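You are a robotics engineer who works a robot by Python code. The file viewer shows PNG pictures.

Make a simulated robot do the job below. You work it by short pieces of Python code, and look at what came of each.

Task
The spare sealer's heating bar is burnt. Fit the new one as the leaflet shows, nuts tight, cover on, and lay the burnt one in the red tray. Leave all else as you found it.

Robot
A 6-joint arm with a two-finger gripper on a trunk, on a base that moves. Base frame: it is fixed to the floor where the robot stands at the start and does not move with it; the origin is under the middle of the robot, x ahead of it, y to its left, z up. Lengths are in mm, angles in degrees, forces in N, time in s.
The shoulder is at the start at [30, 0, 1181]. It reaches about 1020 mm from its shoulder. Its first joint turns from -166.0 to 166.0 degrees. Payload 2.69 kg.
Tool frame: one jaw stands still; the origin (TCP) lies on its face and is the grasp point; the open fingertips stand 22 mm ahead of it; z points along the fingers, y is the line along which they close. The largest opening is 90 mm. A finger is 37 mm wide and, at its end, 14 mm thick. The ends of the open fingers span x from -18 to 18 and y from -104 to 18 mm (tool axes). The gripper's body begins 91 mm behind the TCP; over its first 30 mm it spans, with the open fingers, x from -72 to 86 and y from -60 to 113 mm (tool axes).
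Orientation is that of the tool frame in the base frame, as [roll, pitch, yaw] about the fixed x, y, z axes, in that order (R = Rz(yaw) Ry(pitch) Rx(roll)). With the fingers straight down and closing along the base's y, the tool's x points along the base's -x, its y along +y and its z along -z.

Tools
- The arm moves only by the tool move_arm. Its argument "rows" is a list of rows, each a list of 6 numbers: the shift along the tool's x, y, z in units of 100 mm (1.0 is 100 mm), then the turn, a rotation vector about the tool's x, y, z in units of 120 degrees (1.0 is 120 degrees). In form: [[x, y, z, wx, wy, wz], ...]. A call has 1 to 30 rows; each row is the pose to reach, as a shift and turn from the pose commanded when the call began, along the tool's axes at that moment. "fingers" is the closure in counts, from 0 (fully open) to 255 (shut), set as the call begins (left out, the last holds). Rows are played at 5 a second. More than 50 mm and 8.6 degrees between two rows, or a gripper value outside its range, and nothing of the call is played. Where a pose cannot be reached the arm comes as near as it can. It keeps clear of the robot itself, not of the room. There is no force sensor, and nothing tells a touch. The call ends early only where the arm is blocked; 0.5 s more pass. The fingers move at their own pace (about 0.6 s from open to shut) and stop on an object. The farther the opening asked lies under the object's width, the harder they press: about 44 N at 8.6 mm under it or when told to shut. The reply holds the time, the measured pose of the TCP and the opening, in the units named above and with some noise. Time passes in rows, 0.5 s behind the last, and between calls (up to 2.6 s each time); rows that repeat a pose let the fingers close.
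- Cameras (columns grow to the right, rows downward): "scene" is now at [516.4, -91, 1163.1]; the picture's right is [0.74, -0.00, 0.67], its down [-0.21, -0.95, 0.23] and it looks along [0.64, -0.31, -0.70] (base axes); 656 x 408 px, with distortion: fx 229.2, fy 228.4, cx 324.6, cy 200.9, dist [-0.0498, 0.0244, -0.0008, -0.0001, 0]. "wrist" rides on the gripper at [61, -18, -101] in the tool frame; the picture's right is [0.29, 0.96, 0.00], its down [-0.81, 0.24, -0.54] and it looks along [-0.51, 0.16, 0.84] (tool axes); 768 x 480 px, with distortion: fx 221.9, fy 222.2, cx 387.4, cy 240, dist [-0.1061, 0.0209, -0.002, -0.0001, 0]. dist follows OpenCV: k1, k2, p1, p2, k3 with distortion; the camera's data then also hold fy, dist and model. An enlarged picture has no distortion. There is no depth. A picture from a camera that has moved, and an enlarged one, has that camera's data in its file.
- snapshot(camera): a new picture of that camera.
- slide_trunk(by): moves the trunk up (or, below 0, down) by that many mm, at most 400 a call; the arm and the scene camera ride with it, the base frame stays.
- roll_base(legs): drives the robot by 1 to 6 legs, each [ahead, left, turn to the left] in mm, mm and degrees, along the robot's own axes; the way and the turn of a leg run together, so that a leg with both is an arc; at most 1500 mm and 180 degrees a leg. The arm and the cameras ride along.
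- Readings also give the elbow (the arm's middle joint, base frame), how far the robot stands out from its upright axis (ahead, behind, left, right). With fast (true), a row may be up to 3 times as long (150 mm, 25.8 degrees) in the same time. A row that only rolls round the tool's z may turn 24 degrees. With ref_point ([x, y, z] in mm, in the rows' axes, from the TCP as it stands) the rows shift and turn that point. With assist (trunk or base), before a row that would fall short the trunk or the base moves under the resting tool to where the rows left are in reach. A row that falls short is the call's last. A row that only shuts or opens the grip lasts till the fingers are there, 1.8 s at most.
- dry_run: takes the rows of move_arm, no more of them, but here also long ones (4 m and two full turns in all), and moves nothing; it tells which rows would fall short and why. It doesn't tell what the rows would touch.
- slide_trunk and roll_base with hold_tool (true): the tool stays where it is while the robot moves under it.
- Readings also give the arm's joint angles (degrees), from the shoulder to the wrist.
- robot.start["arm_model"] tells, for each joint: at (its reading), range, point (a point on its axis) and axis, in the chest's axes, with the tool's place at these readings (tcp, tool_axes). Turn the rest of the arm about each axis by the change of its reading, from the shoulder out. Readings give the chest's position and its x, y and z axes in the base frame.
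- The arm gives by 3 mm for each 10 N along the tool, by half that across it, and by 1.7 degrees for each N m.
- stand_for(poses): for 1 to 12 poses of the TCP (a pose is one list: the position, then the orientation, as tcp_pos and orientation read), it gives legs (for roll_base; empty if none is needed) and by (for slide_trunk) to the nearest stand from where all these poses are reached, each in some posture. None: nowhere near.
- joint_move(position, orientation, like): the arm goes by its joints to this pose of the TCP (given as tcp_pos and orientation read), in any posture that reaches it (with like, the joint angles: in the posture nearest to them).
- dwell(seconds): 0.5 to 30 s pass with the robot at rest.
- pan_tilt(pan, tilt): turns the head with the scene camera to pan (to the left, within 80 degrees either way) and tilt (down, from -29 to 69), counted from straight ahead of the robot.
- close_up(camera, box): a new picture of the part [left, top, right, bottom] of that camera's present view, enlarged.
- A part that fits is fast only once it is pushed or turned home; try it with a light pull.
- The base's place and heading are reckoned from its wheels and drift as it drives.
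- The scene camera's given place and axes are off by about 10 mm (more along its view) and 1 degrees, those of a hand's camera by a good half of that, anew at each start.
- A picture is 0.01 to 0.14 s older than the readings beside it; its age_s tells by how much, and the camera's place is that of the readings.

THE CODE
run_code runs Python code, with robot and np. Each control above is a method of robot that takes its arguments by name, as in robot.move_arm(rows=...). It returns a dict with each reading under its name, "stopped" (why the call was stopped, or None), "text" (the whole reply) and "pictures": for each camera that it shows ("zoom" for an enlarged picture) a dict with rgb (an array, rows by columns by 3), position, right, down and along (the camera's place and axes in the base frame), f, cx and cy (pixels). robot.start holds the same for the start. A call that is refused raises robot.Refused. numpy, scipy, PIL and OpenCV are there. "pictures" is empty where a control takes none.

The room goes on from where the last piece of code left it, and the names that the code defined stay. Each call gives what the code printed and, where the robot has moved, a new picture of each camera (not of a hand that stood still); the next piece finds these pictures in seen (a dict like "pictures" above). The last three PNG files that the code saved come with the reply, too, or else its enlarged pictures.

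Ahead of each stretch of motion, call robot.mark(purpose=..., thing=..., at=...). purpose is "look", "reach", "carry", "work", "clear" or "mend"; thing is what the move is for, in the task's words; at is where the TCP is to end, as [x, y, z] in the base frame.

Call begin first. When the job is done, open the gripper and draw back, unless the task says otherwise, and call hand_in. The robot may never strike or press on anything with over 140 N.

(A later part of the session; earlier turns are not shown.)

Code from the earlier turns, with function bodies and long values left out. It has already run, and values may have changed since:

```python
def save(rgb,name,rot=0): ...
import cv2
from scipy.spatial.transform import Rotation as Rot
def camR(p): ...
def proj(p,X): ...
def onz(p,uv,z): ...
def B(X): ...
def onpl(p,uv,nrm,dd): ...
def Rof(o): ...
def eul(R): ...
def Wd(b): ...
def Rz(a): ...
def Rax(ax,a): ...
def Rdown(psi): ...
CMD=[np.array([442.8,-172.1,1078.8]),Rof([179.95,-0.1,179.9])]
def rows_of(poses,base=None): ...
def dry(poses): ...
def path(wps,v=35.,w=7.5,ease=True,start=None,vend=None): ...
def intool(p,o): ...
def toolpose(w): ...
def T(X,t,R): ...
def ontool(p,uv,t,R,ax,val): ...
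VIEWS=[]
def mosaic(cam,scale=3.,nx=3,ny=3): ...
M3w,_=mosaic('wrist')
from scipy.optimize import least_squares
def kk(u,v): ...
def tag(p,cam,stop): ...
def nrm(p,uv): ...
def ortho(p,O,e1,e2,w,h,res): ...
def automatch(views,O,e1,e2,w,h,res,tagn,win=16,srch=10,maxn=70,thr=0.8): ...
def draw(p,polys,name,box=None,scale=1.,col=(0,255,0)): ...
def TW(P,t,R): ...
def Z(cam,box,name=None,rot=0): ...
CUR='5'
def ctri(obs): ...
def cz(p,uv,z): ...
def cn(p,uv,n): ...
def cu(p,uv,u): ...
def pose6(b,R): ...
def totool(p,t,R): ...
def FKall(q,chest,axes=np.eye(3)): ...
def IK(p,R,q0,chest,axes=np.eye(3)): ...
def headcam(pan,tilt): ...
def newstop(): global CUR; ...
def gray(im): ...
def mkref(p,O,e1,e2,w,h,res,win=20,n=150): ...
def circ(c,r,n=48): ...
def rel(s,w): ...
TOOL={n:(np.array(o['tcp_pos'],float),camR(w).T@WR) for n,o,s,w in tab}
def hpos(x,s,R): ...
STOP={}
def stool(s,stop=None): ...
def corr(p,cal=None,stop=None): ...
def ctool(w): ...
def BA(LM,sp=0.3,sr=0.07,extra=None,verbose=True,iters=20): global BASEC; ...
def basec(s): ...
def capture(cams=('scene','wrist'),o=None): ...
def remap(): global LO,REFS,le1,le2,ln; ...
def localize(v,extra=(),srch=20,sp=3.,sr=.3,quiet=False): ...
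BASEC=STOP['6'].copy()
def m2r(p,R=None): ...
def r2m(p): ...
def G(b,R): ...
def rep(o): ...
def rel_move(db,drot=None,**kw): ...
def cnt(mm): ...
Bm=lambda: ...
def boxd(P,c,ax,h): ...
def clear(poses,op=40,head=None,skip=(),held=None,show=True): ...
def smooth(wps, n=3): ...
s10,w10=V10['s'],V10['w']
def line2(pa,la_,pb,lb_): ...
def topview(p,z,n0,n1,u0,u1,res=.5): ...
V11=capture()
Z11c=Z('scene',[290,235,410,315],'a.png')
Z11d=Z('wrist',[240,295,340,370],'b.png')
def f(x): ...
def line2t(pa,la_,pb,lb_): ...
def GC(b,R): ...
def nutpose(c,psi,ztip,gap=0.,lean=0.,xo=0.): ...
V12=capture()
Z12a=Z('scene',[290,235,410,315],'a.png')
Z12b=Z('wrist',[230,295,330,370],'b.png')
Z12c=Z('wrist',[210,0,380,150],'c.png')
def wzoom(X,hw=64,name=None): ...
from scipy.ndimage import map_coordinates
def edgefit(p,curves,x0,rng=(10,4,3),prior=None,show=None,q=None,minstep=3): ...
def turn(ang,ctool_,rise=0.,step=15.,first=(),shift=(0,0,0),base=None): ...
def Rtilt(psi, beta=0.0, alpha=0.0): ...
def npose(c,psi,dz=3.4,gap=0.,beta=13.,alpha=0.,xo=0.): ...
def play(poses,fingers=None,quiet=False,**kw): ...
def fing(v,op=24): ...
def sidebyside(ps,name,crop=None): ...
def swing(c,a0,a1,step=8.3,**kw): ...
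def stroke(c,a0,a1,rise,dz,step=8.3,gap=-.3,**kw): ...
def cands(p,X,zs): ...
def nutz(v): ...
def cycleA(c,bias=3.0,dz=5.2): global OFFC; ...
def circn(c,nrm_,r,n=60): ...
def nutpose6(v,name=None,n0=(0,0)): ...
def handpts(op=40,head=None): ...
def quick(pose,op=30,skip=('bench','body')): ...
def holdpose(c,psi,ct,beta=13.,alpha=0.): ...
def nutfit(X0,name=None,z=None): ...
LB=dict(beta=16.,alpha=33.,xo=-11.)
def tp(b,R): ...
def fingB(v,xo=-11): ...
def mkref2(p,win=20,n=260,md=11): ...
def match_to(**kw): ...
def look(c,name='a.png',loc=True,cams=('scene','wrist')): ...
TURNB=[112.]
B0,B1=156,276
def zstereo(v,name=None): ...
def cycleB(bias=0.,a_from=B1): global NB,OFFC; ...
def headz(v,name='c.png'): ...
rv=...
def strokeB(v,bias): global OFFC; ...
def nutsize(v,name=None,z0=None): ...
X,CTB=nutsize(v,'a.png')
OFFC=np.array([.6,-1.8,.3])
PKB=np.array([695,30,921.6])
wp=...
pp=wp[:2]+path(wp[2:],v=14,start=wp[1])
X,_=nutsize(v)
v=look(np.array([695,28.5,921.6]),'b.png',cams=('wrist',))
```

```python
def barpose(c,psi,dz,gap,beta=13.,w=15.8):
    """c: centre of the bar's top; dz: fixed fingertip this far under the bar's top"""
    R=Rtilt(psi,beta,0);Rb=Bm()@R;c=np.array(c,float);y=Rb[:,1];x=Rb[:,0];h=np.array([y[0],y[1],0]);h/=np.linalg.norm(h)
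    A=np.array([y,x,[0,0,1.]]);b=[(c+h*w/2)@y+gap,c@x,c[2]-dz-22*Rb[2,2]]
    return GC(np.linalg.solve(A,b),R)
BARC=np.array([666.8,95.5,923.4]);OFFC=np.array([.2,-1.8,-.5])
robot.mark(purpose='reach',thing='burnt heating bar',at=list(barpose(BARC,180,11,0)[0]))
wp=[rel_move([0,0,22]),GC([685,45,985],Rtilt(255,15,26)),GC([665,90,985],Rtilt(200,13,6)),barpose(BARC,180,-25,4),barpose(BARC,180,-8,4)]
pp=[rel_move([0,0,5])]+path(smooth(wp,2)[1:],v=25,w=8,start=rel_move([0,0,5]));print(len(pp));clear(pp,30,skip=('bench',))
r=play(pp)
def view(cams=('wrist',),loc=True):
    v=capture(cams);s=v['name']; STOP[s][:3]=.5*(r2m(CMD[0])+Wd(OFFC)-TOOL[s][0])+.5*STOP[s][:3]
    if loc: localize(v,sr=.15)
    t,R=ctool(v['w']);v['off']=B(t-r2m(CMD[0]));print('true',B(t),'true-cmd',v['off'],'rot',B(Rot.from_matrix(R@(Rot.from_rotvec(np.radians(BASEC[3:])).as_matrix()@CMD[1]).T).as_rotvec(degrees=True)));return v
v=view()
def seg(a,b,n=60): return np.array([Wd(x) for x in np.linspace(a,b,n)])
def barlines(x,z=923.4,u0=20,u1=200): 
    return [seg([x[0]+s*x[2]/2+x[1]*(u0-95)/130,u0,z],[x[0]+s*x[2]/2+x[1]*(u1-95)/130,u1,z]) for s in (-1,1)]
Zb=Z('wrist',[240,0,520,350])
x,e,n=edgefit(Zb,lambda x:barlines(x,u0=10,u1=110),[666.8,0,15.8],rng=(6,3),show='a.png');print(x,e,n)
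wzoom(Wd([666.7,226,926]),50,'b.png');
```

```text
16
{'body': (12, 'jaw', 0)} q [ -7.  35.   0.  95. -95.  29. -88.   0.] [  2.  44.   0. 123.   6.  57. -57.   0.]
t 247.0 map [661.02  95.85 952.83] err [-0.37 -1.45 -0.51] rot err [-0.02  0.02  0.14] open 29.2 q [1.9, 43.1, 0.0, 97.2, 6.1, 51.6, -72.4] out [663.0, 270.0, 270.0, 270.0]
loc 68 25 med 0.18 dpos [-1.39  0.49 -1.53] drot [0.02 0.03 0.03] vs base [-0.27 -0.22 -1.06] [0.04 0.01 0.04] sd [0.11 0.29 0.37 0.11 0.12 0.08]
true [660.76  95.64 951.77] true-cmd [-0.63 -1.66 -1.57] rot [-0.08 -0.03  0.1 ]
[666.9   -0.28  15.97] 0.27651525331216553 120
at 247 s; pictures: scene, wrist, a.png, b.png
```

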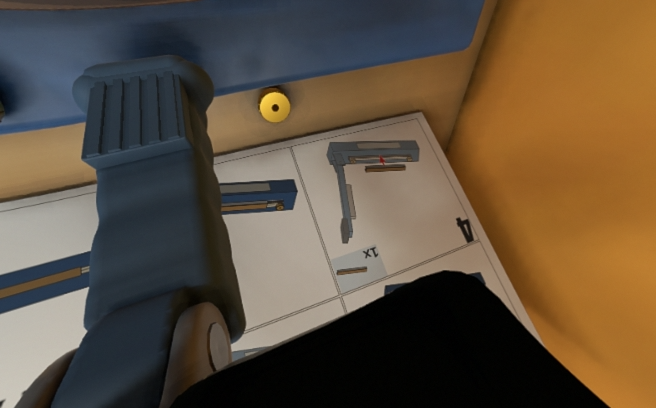

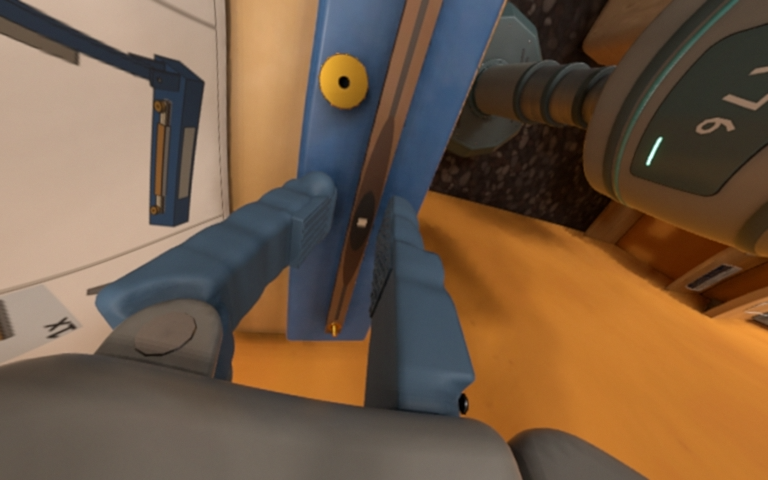

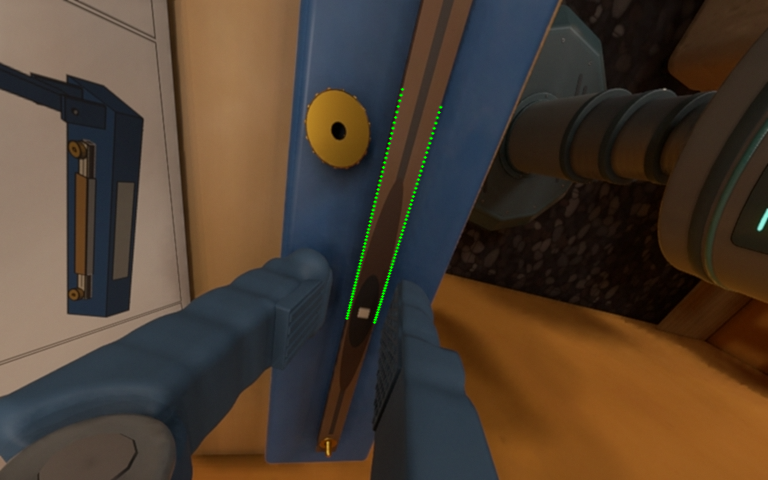

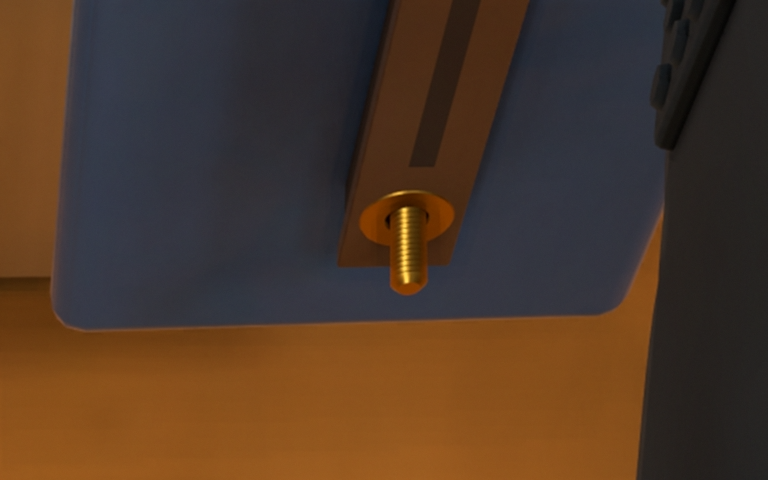

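```python
BARC=np.array([666.9,95.5,923.4]);OFFC=np.array([-.3,-1.7,-1.0])
r=play([barpose(BARC,180.1,0,3.5),barpose(BARC,180.1,7,2.5),barpose(BARC,180.1,10.5,1),barpose(BARC,180.1,11,.4)],quiet=True)
def barlook(z=923.4,name='a.png',u0=15,u1=70):
    v=view();Zb=Z('wrist',[290,0,490,300]);t,R=ctool(v['w'])
    x,e,n=edgefit(Zb,lambda x:barlines(x,z,u0,u1),[666.9,-.28,15.9],rng=(8,3),show=name,prior=[3,.3,1]);print(x,e,n)
    Y=R[:,1];edge=Wd([x[0]+np.sign(B(Y)[0])*x[2]/2,95,z]);print('gap',round(-T(edge,t,R)[1],2),'tip z',round((t+R@[0,0,22])[2],2),'lip z',round((t+R@[0,-13.5,9.5])[2],2));return v
v=barlook()
```

```text
loc 69 19 med 0.2 dpos [-1.84  1.34  0.16] drot [ 0.01 -0.09  0.04] vs base [-0.71  0.64  0.62] [ 0.03 -0.11  0.05] sd [0.13 0.28 0.57 0.12 0.2  0.09]
true [660.69  94.9  933.96] true-cmd [-0.61 -2.29 -0.88] rot [ 0.03 -0.15  0.1 ]
[667.1   -0.55  15.87] 0.24195346818623073 120
gap 0.86 tip z 912.51 lip z 921.69
at 248 s; pictures: scene, wrist, a.png
```

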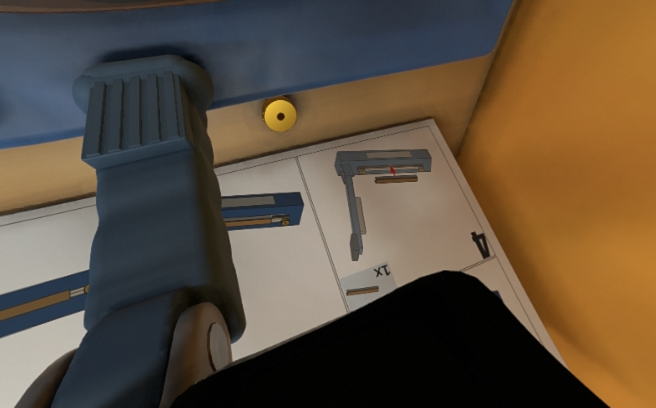

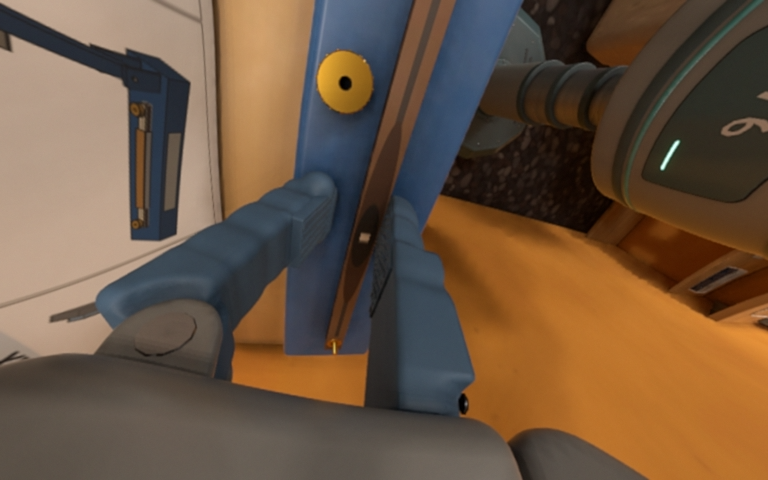

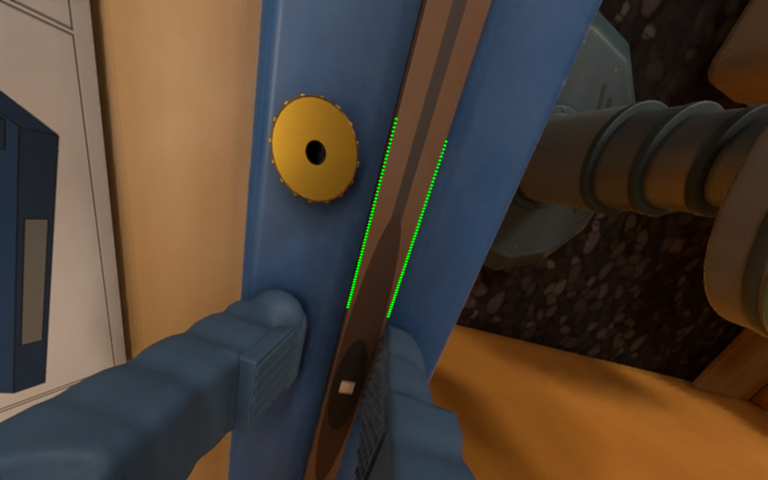

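```python
p1=rel_move([1.2,0,-.3])
r=play([p1,p1,p1],fingers=cnt(7))
Z('wrist',[290,130,450,260],'a.png')
robot.mark(purpose='carry',thing='burnt heating bar',at=list(GC([850,-345,880],Rdown(168))[0]))
if r['opening']>11:
    r=play([rel_move([0,0,z]) for z in (1.5,3.5,6)])
    v=view();wzoom(Wd([666.7,226,928]),50,'b.png');Z('wrist',[290,130,450,260],'c.png')
```

```text
t 248.6 map [662.8   94.56 933.63] err [ 0.3  -2.62 -0.91] rot err [-0.02  0.22  0.14] open 14.0 q [2.0, 45.1, 0.0, 96.8, 6.2, 50.4, -72.8] out [665.0, 270.0, 270.0, 270.0]
t 249.5 map [662.18  95.71 940.63] err [-0.32 -1.48  0.09] rot err [-0.12  0.22  0.14] open 14.0 q [2.0, 44.6, 0.0, 96.8, 6.1, 50.9, -72.7] out [665.0, 270.0, 270.0, 270.0]
loc 70 22 med 0.24 dpos [-1.62  0.03 -1.68] drot [ 0.07 -0.17 -0.01] vs base [-0.49 -0.68 -1.21] [ 0.09 -0.19  0.  ] sd [0.14 0.26 0.57 0.11 0.2  0.08]
true [661.68  95.04 939.42] true-cmd [-0.82 -2.16 -1.11] rot [-0.18  0.14  0.16]
at 250 s; pictures: scene, wrist, a.png, b.png, c.png
```

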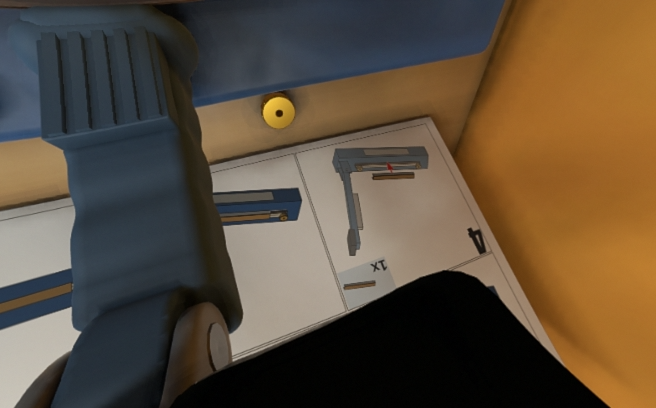

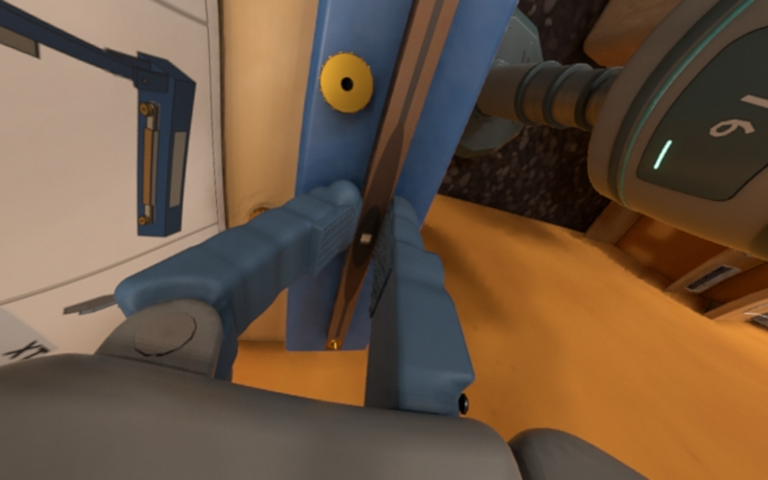

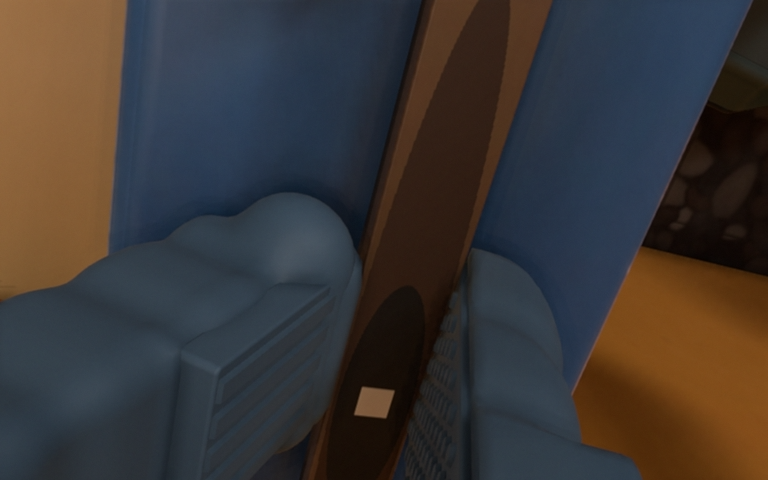

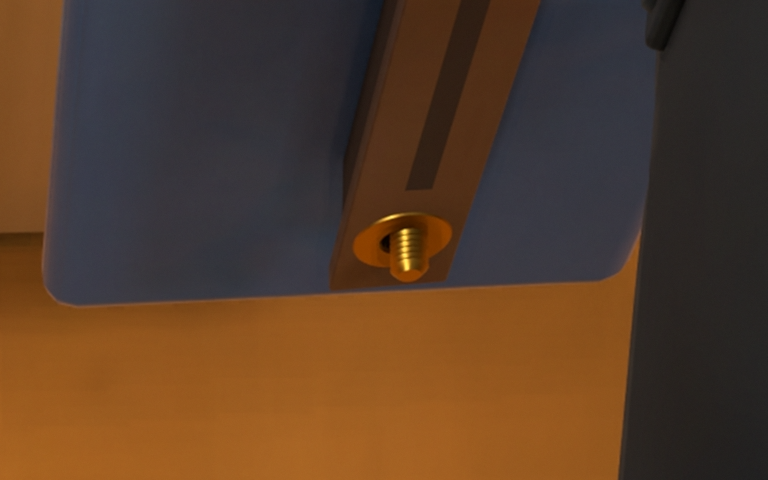

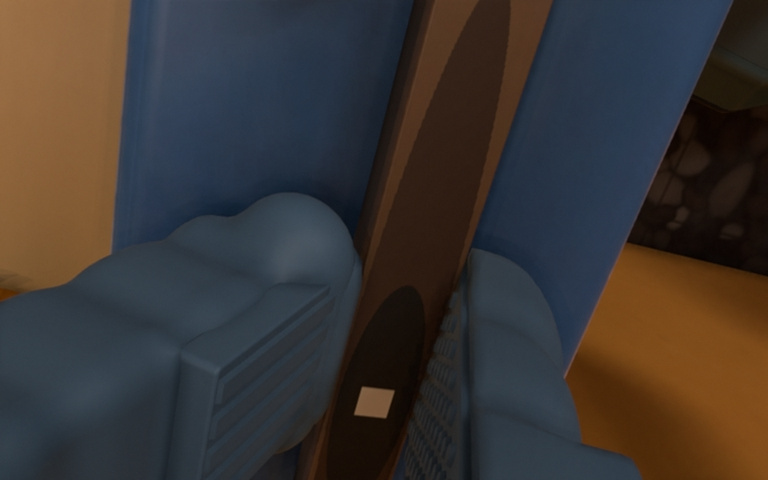

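```python
r=play([rel_move([0,0,z]) for z in (3,6,10,16,24,32)])
Z('wrist',[240,0,520,370],'b.png')
save(np.vstack([topview(p,866.5,760,980,-560,-120,.6) for p in (w10,V11['w'],V11['s'],M3w)]),'a.png')
print([cz(V11['w'],proj(corr(V11['w']),[Wd([850,-300,866])])[0],866)])
```

```text
t 251.3 map [661.7   96.82 972.03] err [-0.82 -0.39 -0.51] rot err [-0.12  0.12  0.14] open 14.0 q [2.0, 41.3, 0.0, 97.0, 5.9, 53.9, -72.3] out [663.0, 270.0, 270.0, 270.0]
[array([ 850., -300.,  866.])]
at 251 s; pictures: scene, wrist, b.png, a.png
```

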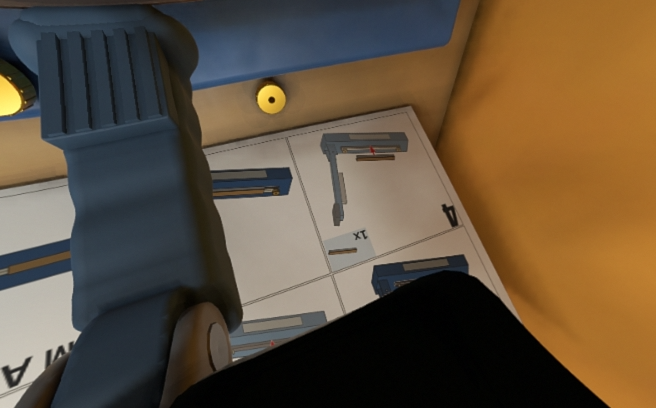

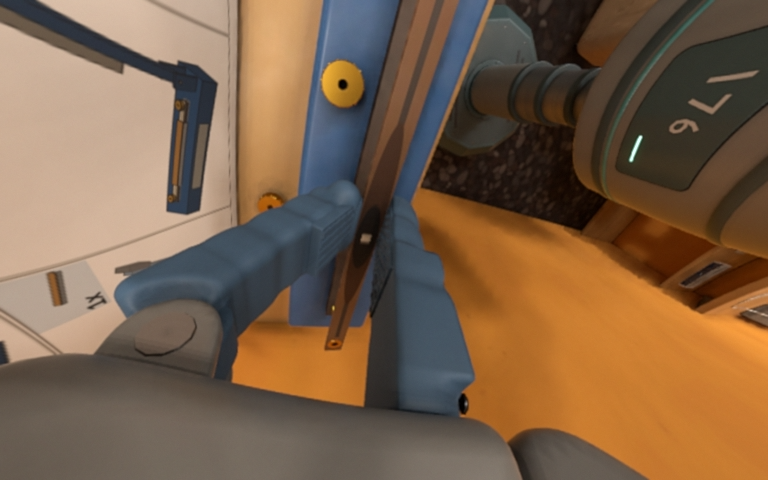

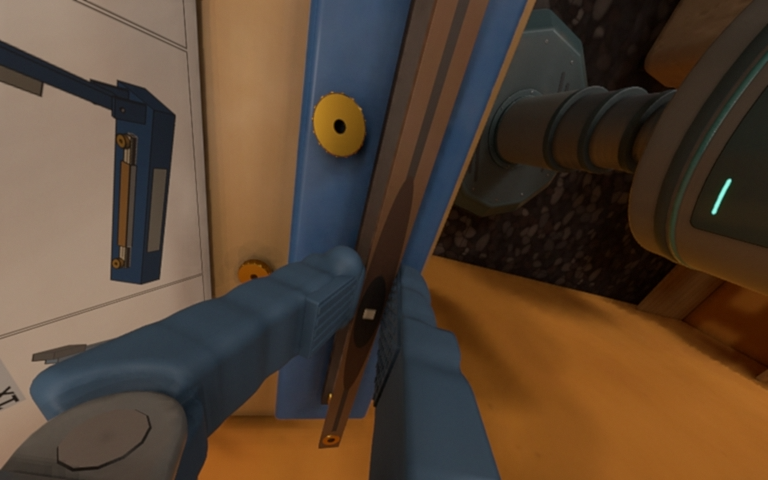

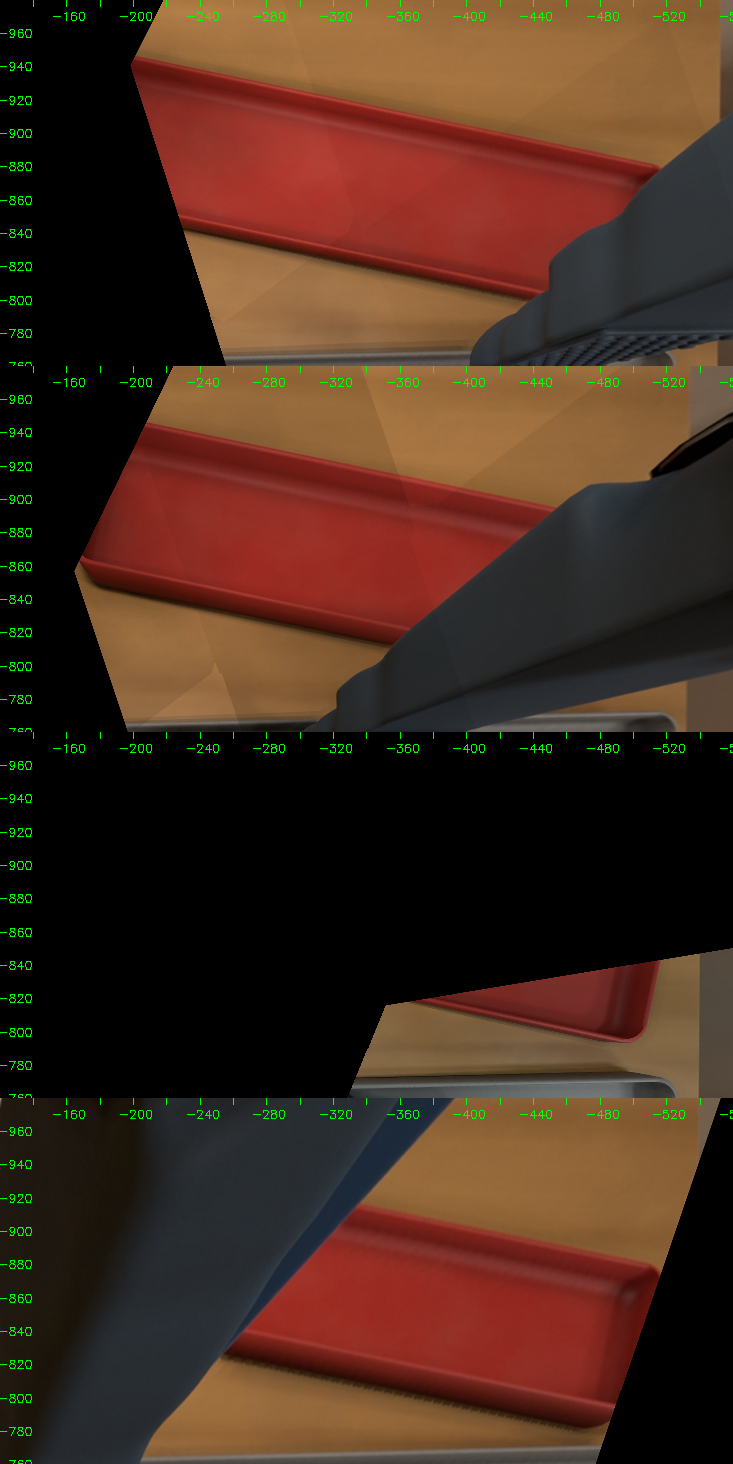

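```python
heldb=np.array([[x,-7,10] for x in range(-138,139,23)],float)
RT=np.array([866,-344,867.])
wp=[GC([560,85,980],Rtilt(180,13)),GC([515,-10,985],Rtilt(180,13)),GC([515,-260,985],Rtilt(178,12)),GC([700,-350,975],Rtilt(172,9)),barpose(RT+[-10,0,70],168.2,11,0,7),barpose(RT+[0,0,28],168.2,11,0,7)]
pp=path(smooth(wp),v=42);print(len(pp));b,qs=clear(pp,14,held=heldb,skip=('bench',));print(dry(pp+[barpose(RT,168.2,11,0,7)]))
if min(x[0] for x in b.values())>=15:
    r=play(pp);v=view(loc=False);save(topview(v['w'],866.5,760,980,-560,-120,.6),'a.png')
```

```text
21
{'arm': (32, 'body', 8), 'handle': (24, 'forearm', 18), 'pad': (38, 'body', 6), 'cheeks': (33, 'held', 0)} q [   0.   23.    0.   47.   -5.   38. -104.    0.] [ 46.  70.   0. 132.   7.  70. -71.   0.]
every row is in reach
t 256.7 map [ 860.31 -342.92  905.41] err [ 0.44 -1.96 -1.43] rot err [ 0.23 -0.23  0.04] open 14.0 q [41.8, 69.4, 0.0, 48.7, -0.6, 68.5, -95.9] out [647.0, 270.0, 270.0, 573.0]
true [ 859.94 -342.79  905.62] true-cmd [ 0.07 -1.83 -1.22] rot [ 0.02 -0.09 -0.11]
at 257 s; pictures: scene, wrist, a.png
```

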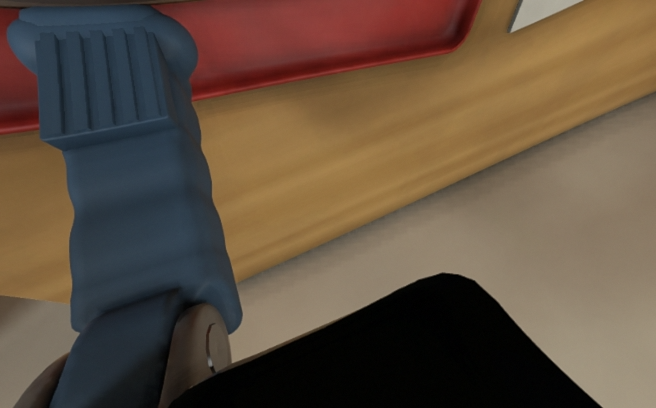

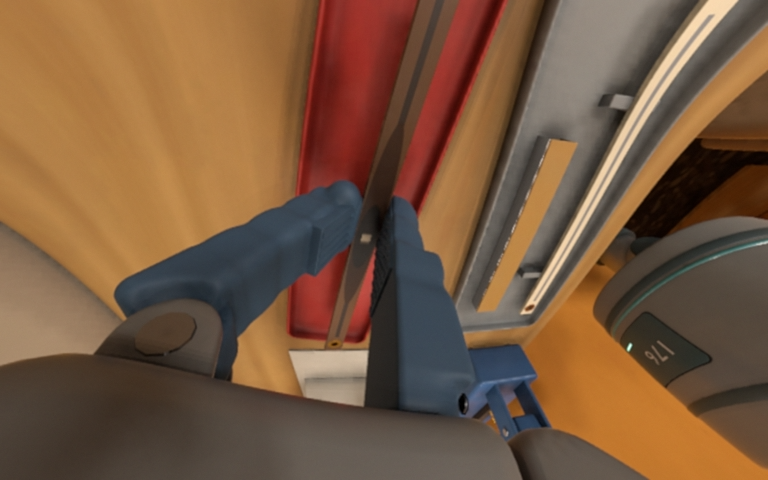

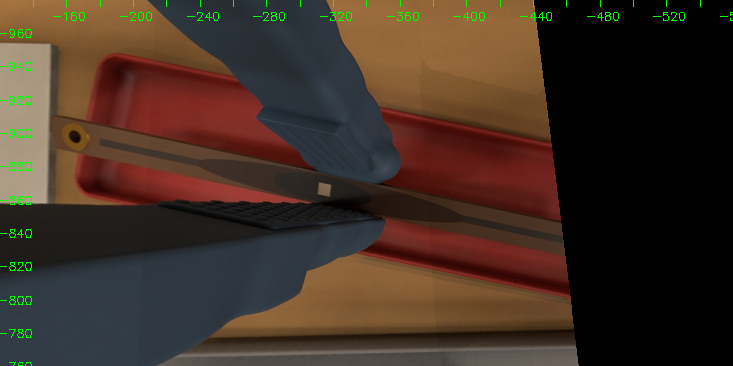

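```python
r=play([rel_move([0,0,z]) for z in (-8,-17,-23.5,-27,-28.3)])
robot.mark(purpose='clear',thing='burnt heating bar',at=list(rel_move([0,0,50])[0]))
r=play([tuple(CMD)],fingers=cnt(14),quiet=True)
r=play([rel_move([-.7,0,0]),rel_move([-1.5,0,.5])],fingers=cnt(24))
Z('wrist',[240,0,520,370],'a.png');
```

```text
t 258.1 map [ 862.27 -343.91  878.71] err [ 2.42 -2.94  0.17] rot err [ 0.16 -0.12  0.04] open 14.0 q [41.6, 72.0, 0.0, 47.6, -0.5, 67.0, -95.8] out [649.0, 270.0, 270.0, 572.0]
t 259.8 map [ 859.85 -341.93  878.41] err [ 1.49 -0.96 -0.63] rot err [ 0.2   0.08 -0.06] open 24.0 q [41.6, 71.7, 0.0, 48.0, -0.5, 67.1, -95.8] out [649.0, 270.0, 270.0, 571.0]
at 260 s; pictures: scene, wrist, a.png
```

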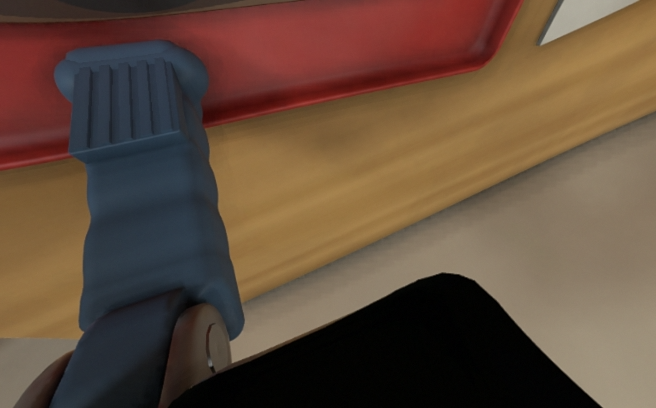

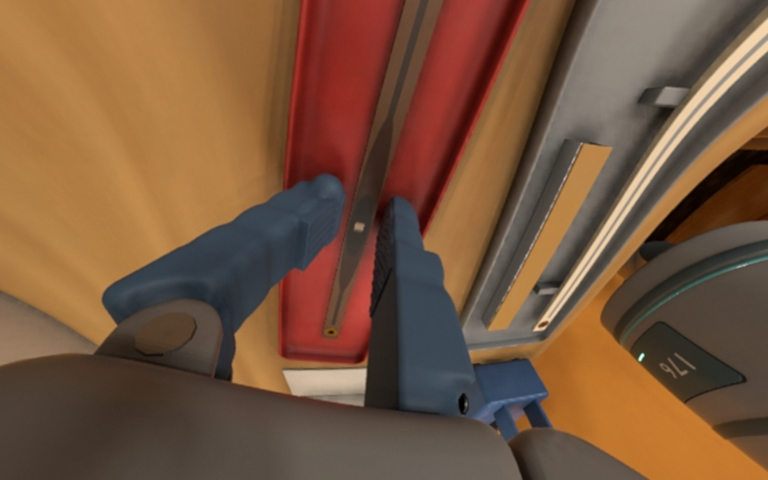

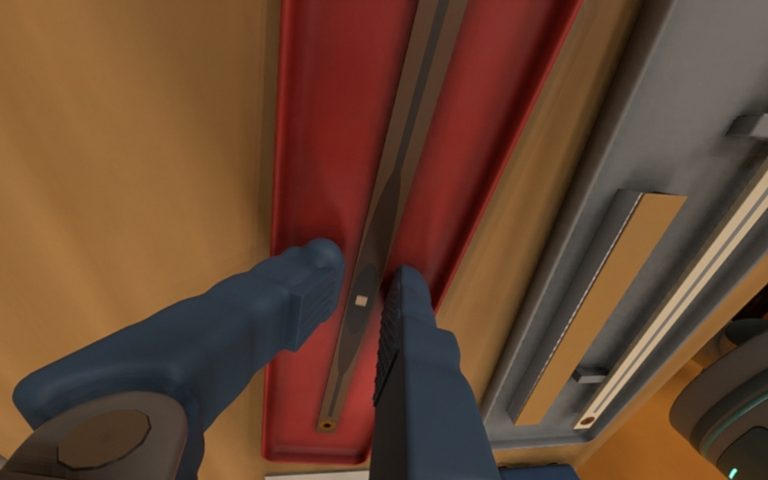

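```python
v=view(loc=False)
e2=cz(Z12b,(348,336),869.7);s1=(cz(Z12c,(294,67),869.7)+cz(Z12c,(319,75),869.7))/2;print(e2,s1)
d=(s1-e2);d/=np.linalg.norm(d);NBC=e2+d*130;psiN=180+np.degrees(np.arctan2(-d[0],d[1]));print(NBC,psiN)
W=seen['wrist']|dict(cam='wrist',stop=CUR);print('now',cz(W,(543,326),869.7))
OFFC=np.array([.2,-1.8,-1.])
robot.mark(purpose='reach',thing='new heating bar',at=list(barpose(NBC,psiN,11,0)[0]))
wp=[rel_move([0,0,40]),GC([790,-348,940],Rtilt(175,10)),barpose(NBC,psiN,-60,4),barpose(NBC,psiN,-14,4)]
pp=[rel_move([0,0,8])]+path(smooth(wp,2)[1:],v=30,start=rel_move([0,0,8]));clear(pp,26,skip=('bench',))
r=play(pp,fingers=cnt(27.5));v=view(loc=False)
Zn=Z('wrist',[240,0,520,370],'a.png')
```

```text
true [ 858.95 -342.3   878.22] true-cmd [ 0.59 -1.33 -0.82] rot [ 0.15  0.24 -0.01]
[ 684.1  -482.09  869.7 ] [ 669.98 -231.91  869.7 ]
[ 676.77 -352.3   869.7 ] 183.2319011589932
now [ 671.21 -222.91  869.7 ]
{'handle': (27, 'forearm', 2)} q [  41.   47.    0.   48.   -7.   49. -110.    0.] [ 46.  71.   0.  93.  -1.  68. -95.   0.]
t 262.5 map [ 674.11 -349.77  905.38] err [ 1.35  0.95 -0.75] rot err [ 0.29 -0.06  0.01] open 26.6 q [46.3, 49.4, 0.0, 93.5, -7.3, 48.9, -110.5] out [504.0, 270.0, 270.0, 508.0]
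true [ 673.53 -351.14  905.26] true-cmd [ 0.78 -0.43 -0.88] rot [0.06 0.19 0.15]
at 263 s; pictures: scene, wrist, a.png
```

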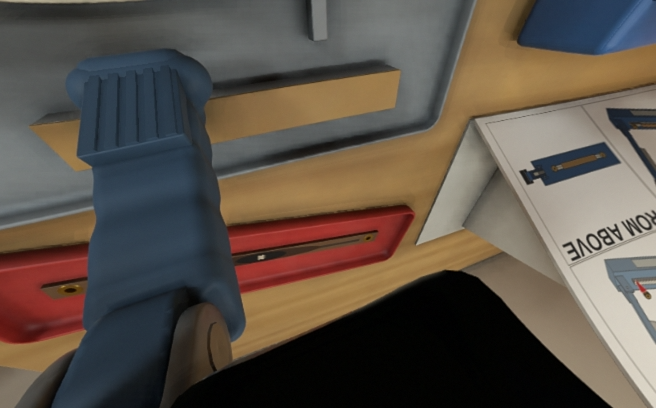

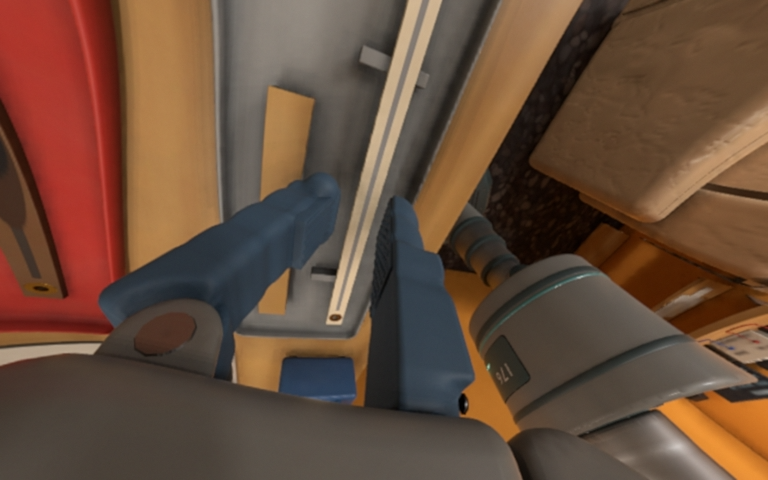

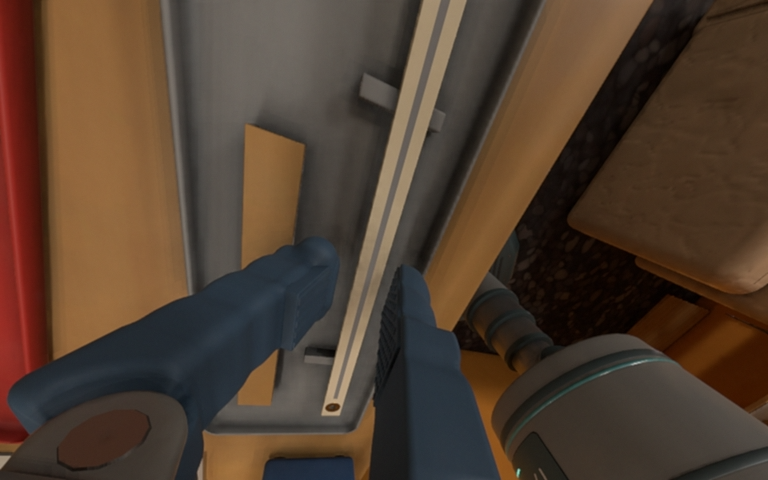

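```python
def multifit(items,x0,rng=(8,4,2.5),prior=None,shows=None):
    """items: list of (picture, curves(x)); joint edge fit"""
    x=np.array(x0,float);ims=[np.sqrt(cv2.GaussianBlur(np.asarray(p['rgb']).astype(np.float32),(0,0),1.0))*12 for p,_ in items];qs=[corr(p) for p,_ in items]
    for R_ in rng:
        TG=[]
        for (p,cv),im,q in zip(items,ims,qs):
            H,W=im.shape[:2];tg=[];ns=[];ok=[]
            for C in cv(x):
                u=proj(q,C);tn=np.gradient(u,axis=0);tn/=np.linalg.norm(tn,axis=1)[:,None];nn=np.c_[-tn[:,1],tn[:,0]]
                s=np.arange(-R_-1,R_+1.01,.25);P=u[:,None]+s[None,:,None]*nn[:,None]
                val=np.stack([map_coordinates(im[...,c],[P[...,1],P[...,0]],order=1,mode='nearest') for c in range(3)],-1)
                g=np.linalg.norm(val[:,8:]-val[:,:-8],axis=2);ss=s[4:-4];j=(g*np.exp(-.5*(ss/(1.5*R_))**2)).argmax(1)
                tg.append(u+ss[j][:,None]*nn);ns.append(nn);ok.append((g.max(1)>4)&(u[:,0]>3)&(u[:,0]<W-4)&(u[:,1]>3)&(u[:,1]<H-4))
            TG.append((np.concatenate(tg),np.concatenate(ns),np.concatenate(ok)))
        def f(x): return np.concatenate([((proj(q,np.concatenate(cv(x)))-tg)*ns).sum(1)[ok] for (p,cv),q,(tg,ns,ok) in zip(items,qs,TG)]+([(x-x0)/prior] if prior is not None else []))
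        s_=least_squares(f,x,loss='cauchy',f_scale=.7);x=s_.x
    if shows:
        for (p,cv),q,nm in zip(items,qs,shows):
            o=np.ascontiguousarray(np.asarray(p['rgb']).astype(np.uint8)).copy()
            for C in cv(x):
                for a in proj(q,C):
                    if abs(a).max()<3000: cv2.circle(o,tuple(np.round(a*16).astype(int)),14,(0,255,0),-1,cv2.LINE_AA,4)
            if nm: save(o,nm)
    return x,round(float(np.median(np.abs(s_.fun))),2),np.sqrt(np.diag(np.linalg.inv(s_.jac.T@s_.jac+1e-9*np.eye(len(x)))))*.5
def barframe(x):
    # x: n,u,z, yaw, pitch, roll (deg); local: a across, b along(+u), c up
    Rb=Rot.from_euler('ZXY',x[3:6],degrees=True).as_matrix();return lambda P:(np.array(P,float)@Rb.T+x[:3])@Bm()
def lin(a,b,n): return np.linspace(a,b,n)
def barcurves(x,part,dims):
    F=barframe(x);w,sw,rr,rh,se=dims
    if part[0]=='mid': return [F(lin([s*sw/2,part[1],0],[s*sw/2,part[2],0],40)) for s in (-1,1)]+[F(lin([-w/2,part[1],0],[-w/2,part[2],0],40))]
    e=part[1]
    return [F(circ([0,130*e,0],rr,50)),F(circ([0,130*e,0],rh,24))]+[F(lin([s*sw/2,85*e,0],[s*sw/2,115*e,0],20)) for s in (-1,1)]+[F(lin([-w/2,85*e,0],[-w/2,139*e,0],30))]
Zm=Z('wrist',[340,0,480,190]);Ze=Z('wrist',[290,275,380,335]);Zm2=Z('wrist',[300,180,420,290])
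W=seen['wrist']|dict(cam='wrist',stop=CUR);eL=cz(W,(335,317),869.7);print(eL)
x0=np.r_[eL-d*130,psiN-180,0,0,15.6,3.5,6.3,3.0,117]
items=lambda:[(Zm,lambda x:barcurves(x,('mid',-100,-20),x[6:])),(Ze,lambda x:barcurves(x,('end',1),x[6:])),(Zm2,lambda x:barcurves(x,('mid',-5,80),x[6:]))]
x,e,sd=multifit(items(),x0,rng=(7,4,2.5),prior=[5,5,.3,2,.05,.05,1,1,1,1,1],shows=['a.png','b.png','c.png']);print(x,e,sd)
```

```text
[ 671.11 -226.27  869.7 ]
[ 677.99 -354.87  869.7     3.39   -0.      0.     15.42    3.4     6.26    3.01  117.  ] 0.24 [0.05 0.22 0.15 0.01 0.03 0.02 0.03 0.02 0.02 0.03 0.5 ]
at 263 s; pictures: a.png, b.png, c.png
```

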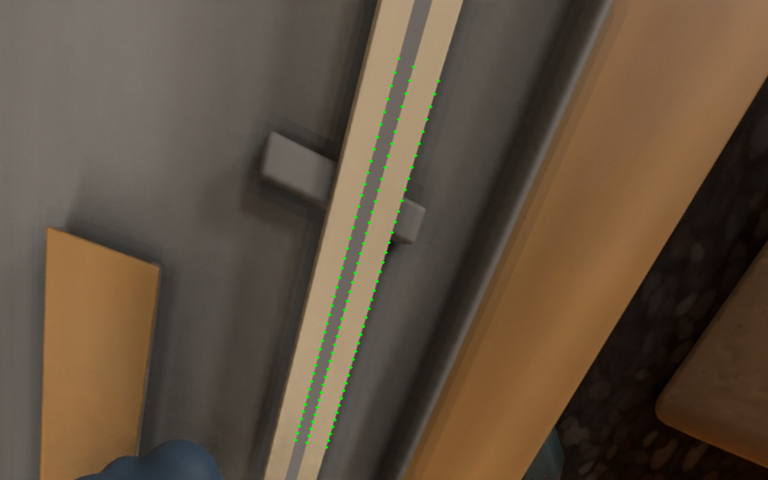

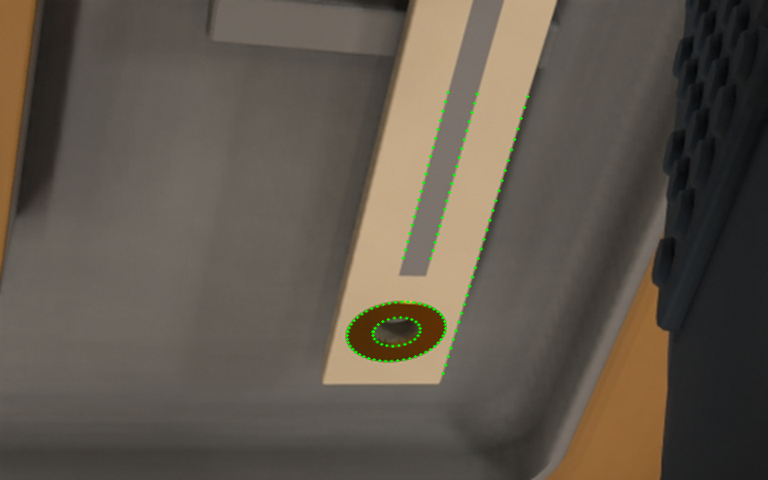

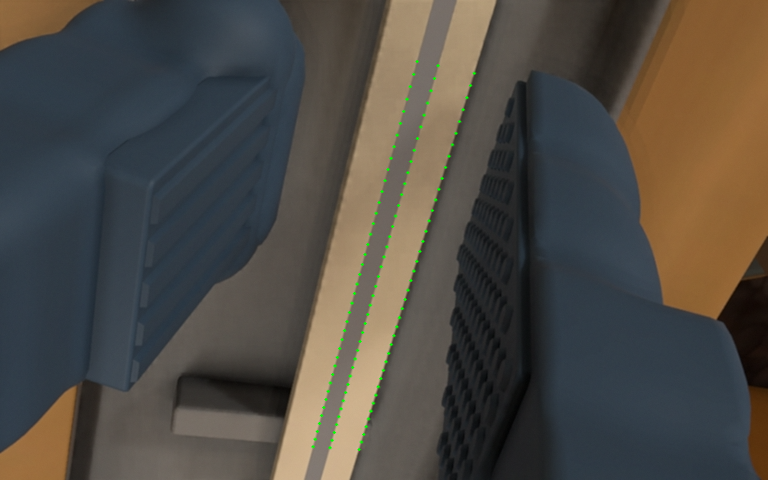

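```python
vb={vv['name']:vv for vv in VIEWS}
for nm in ('68','69'):
    p=vb[nm]['w']
    def cv_(x):
        F=barframe(x);w,sw,rr=x[6:9]
        return [F(lin([s*sw/2,-115,0],[s*sw/2,-72,0],40)) for s in (-1,1)]+[F(lin([s*sw/2,72,0],[s*sw/2,115,0],20)) for s in (-1,1)]+[F(lin([-w/2,-115,0],[-w/2,-30,0],40)),F(lin([-w/2,40,0],[-w/2,139,0],40)),F(circ([0,130,0],rr,50))]
    x_,e,sd=multifit([(p,cv_)],np.r_[666.9,95.6,923.4,.1,0,0,15.7,3.5,6.4],rng=(4,2.5,2),prior=[2,2,.02,1,.03,.05,1,1,1]);print(x_,e,sd)
for vv,pp_,nm in ((V11,Z11d,'11'),(V12,Z12b,'12')):
    c=ctri([(Z11c,(483,141)),(Z11d,(309,347))])[0] if nm=='11' else ctri([(Z12a,(478,158)),(Z12b,(348,336))])[0]
    x_,e,sd=multifit([(pp_,lambda x:[circ(Wd([x[0],x[1],c[2]]),x[2],50),circ(Wd([x[0],x[1],c[2]]),x[3],30)])],[c[0],c[1],6.3,3.0]);print(nm,c,x_,e)
```

```text
[666.34  97.04 923.4    0.43   0.    -0.    15.65   3.45   5.96] 0.2 [0.01 0.09 0.01 0.01 0.01 0.02 0.03 0.02 0.04]
[666.66  96.58 923.4    0.45   0.     0.    15.5    3.42   6.07] 0.18 [0.01 0.08 0.01 0.01 0.01 0.02 0.03 0.02 0.04]
11 [ 685.43 -482.48  869.53] [ 685.72 -482.02    6.41    2.98] 0.47
12 [ 684.37 -480.59  870.62] [ 684.52 -480.33    6.44    2.97] 0.44
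at 263 s; pictures: none, as the robot has not moved
```

```python
NBC=np.array([677.5,-354.0,867.8]);psiN=183.4;OFFC=v['off'].copy()
r=play([barpose(NBC,psiN,-8,4),barpose(NBC,psiN,1,3.5),barpose(NBC,psiN,8,2.8),barpose(NBC,psiN,11.3,1.8)])
DIM=np.array([15.58,3.44,6.40,3.0,117])
def newbarfit(c,yaw,free=False,shows=('a.png','b.png',None),x0=None):
    F=barframe(np.r_[c,yaw,0,0]);w=robot.snapshot(camera='wrist')['pictures']['wrist']|dict(cam='wrist',stop=CUR)
    u=proj(corr(w),F([[0,130,0]]))[0]
    Zm=Z('wrist',[340,0,480,190]);Ze=Z('wrist',[u[0]-45,u[1]-38,u[0]+45,u[1]+22]);Zm2=Z('wrist',[300,190,420,320])
    it=[(Zm,lambda x:barcurves(x,('mid',-95,-22),DIM)),(Ze,lambda x:barcurves(x,('end',1),DIM)),(Zm2,lambda x:barcurves(x,('mid',25,80),DIM))]
    x,e,sd=multifit(it,np.r_[c,yaw,0,0] if x0 is None else x0,rng=(12,7,4,2.5),prior=[5,5,5,2]+([2,3] if free else [.05,.05]),shows=shows)
    t,R=stool(CUR);F=barframe(x);print('bar',x,e,sd,'centre in tool',T(F([[0,0,0]])[0],t,R),'edge',T(F([[-7.9,0,0]])[0],t,R),'tip under top',round(x[2]-(t+R@[0,0,22])[2],2));return x
v=view(loc=False);xb=newbarfit(NBC,3.4)
```

```text
t 263.7 map [ 669.24 -354.82  878.69] err [-0.09 -0.81 -0.13] rot err [ 0.29 -0.06 -0.16] open 26.6 q [46.9, 52.0, 0.0, 93.4, -7.7, 46.4, -110.5] out [498.0, 270.0, 270.0, 511.0]
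true [ 669.67 -354.63  878.31] true-cmd [ 0.34 -0.62 -0.5 ] rot [0.06 0.14 0.04]
bar [ 677.94 -351.04  867.43    3.45   -0.01    0.  ] 0.24 [0.05 0.23 0.14 0.01 0.03 0.02] centre in tool [ -3.07 -10.72   8.67] edge [-3.07 -3.02 10.47] tip under top 10.55
at 264 s; pictures: scene, wrist, a.png, b.png
```

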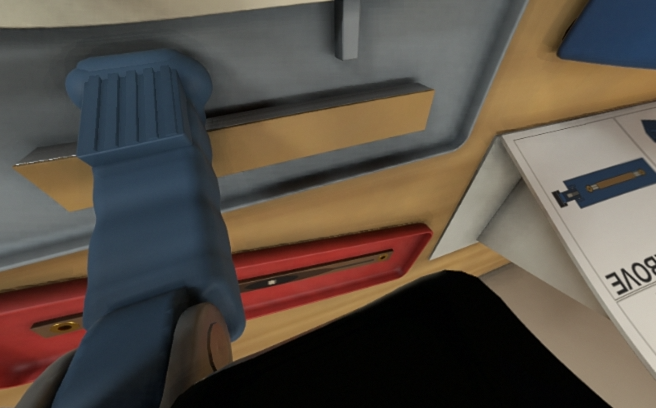

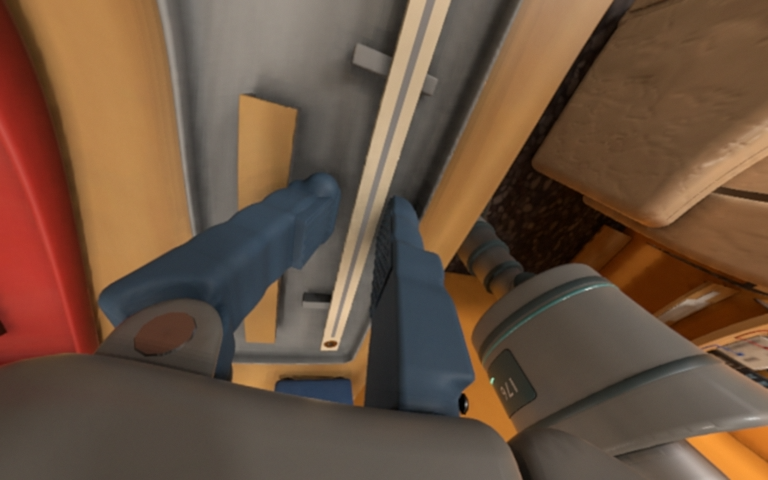

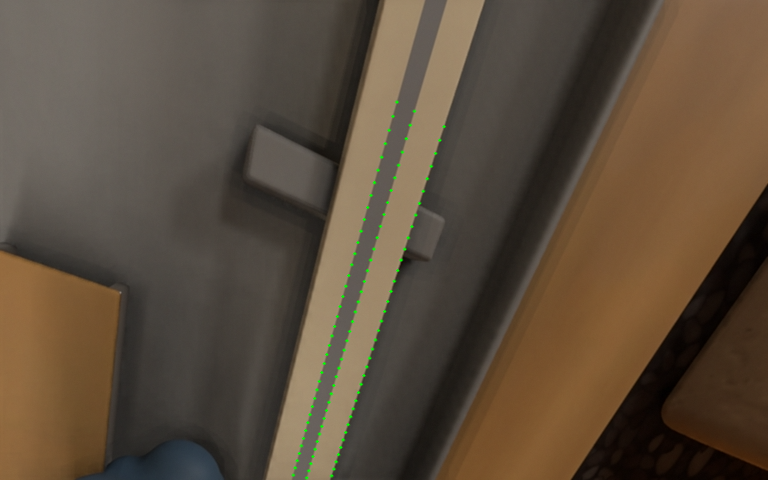

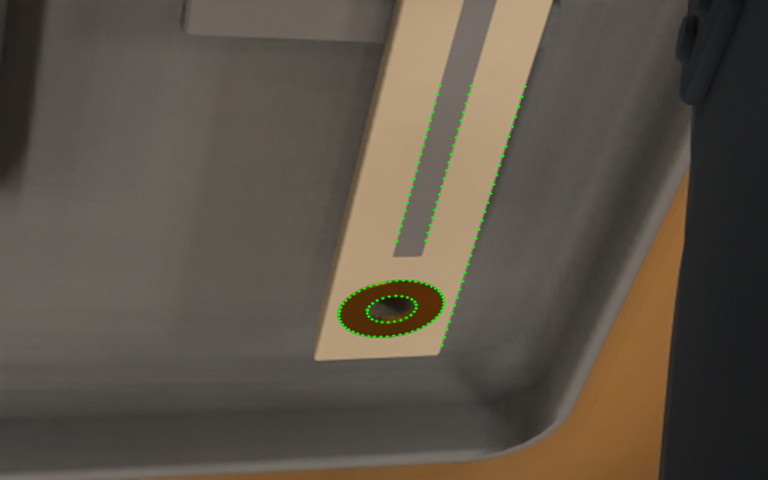

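```python
r=play([rel_move([2.0,2,-.8]),rel_move([3.0,3,-1.2])],quiet=True)
v=view(loc=False);xb=newbarfit(xb[:3],3.45,shows=None)
t,R=stool(CUR);gap=-T(barframe(xb)([[-7.9,0,0]])[0],t,R)[1]
p1=rel_move([np.clip(gap+.5,-1,2),0,0])
r=play([p1,p1,p1],fingers=cnt(6))
v=view(loc=False);xb=newbarfit(xb[:3],3.45,free=True,shows=None)
robot.mark(purpose='carry',thing='new heating bar',at=list(barpose(BARC,180,11,0)[0]))
if r['opening']>11:
    r=play([rel_move([0,0,z]) for z in (2,6,14,26,40)])
    v=view(loc=False);xb=newbarfit(xb[:3]+[0,0,40],3.45,free=True)
```

```text
true [ 672.67 -351.58  877.66] true-cmd [ 0.34 -0.57  0.05] rot [-0.02  0.08 -0.08]
bar [ 678.39 -349.79  867.25    3.28   -0.02    0.  ] 0.24 [0.06 0.24 0.15 0.01 0.04 0.03] centre in tool [-1.46 -8.02  8.82] edge [-1.46 -0.33 10.6 ] tip under top 11.02
t 265.5 map [ 673.83 -354.07  877.88] err [ 0.67 -3.05  0.27] rot err [ 0.19 -0.07 -0.16] open 14.2 q [46.5, 52.4, 0.0, 92.8, -7.7, 46.6, -110.1] out [503.0, 270.0, 270.0, 510.0]
true [ 673.88 -352.75  877.31] true-cmd [ 0.72 -1.74 -0.3 ] rot [-0.03  0.1  -0.06]
bar [ 678.87 -351.    867.54    3.31   -0.09   -1.86] 0.22 [0.08 0.27 0.24 0.03 0.09 0.19] centre in tool [-1.46 -7.16  8.36] edge [-1.46  0.47 10.4 ] tip under top 11.66
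t 267.0 map [ 671.98 -351.61  916.88] err [-1.2  -0.61 -0.73] rot err [ 0.19 -0.07 -0.16] open 14.2 q [46.5, 48.2, 0.0, 93.8, -7.3, 49.8, -110.7] out [503.0, 270.0, 270.0, 509.0]
true [ 672.96 -351.52  916.81] true-cmd [-0.21 -0.52 -0.8 ] rot [ 0.13  0.04 -0.02]
bar [ 678.04 -349.81  907.29    3.38   -0.03   -1.79] 0.24 [0.08 0.28 0.23 0.03 0.08 0.19] centre in tool [-1.38 -7.18  8.11] edge [-1.38  0.46 10.14] tip under top 11.91
at 267 s; pictures: scene, wrist, a.png, b.png
```

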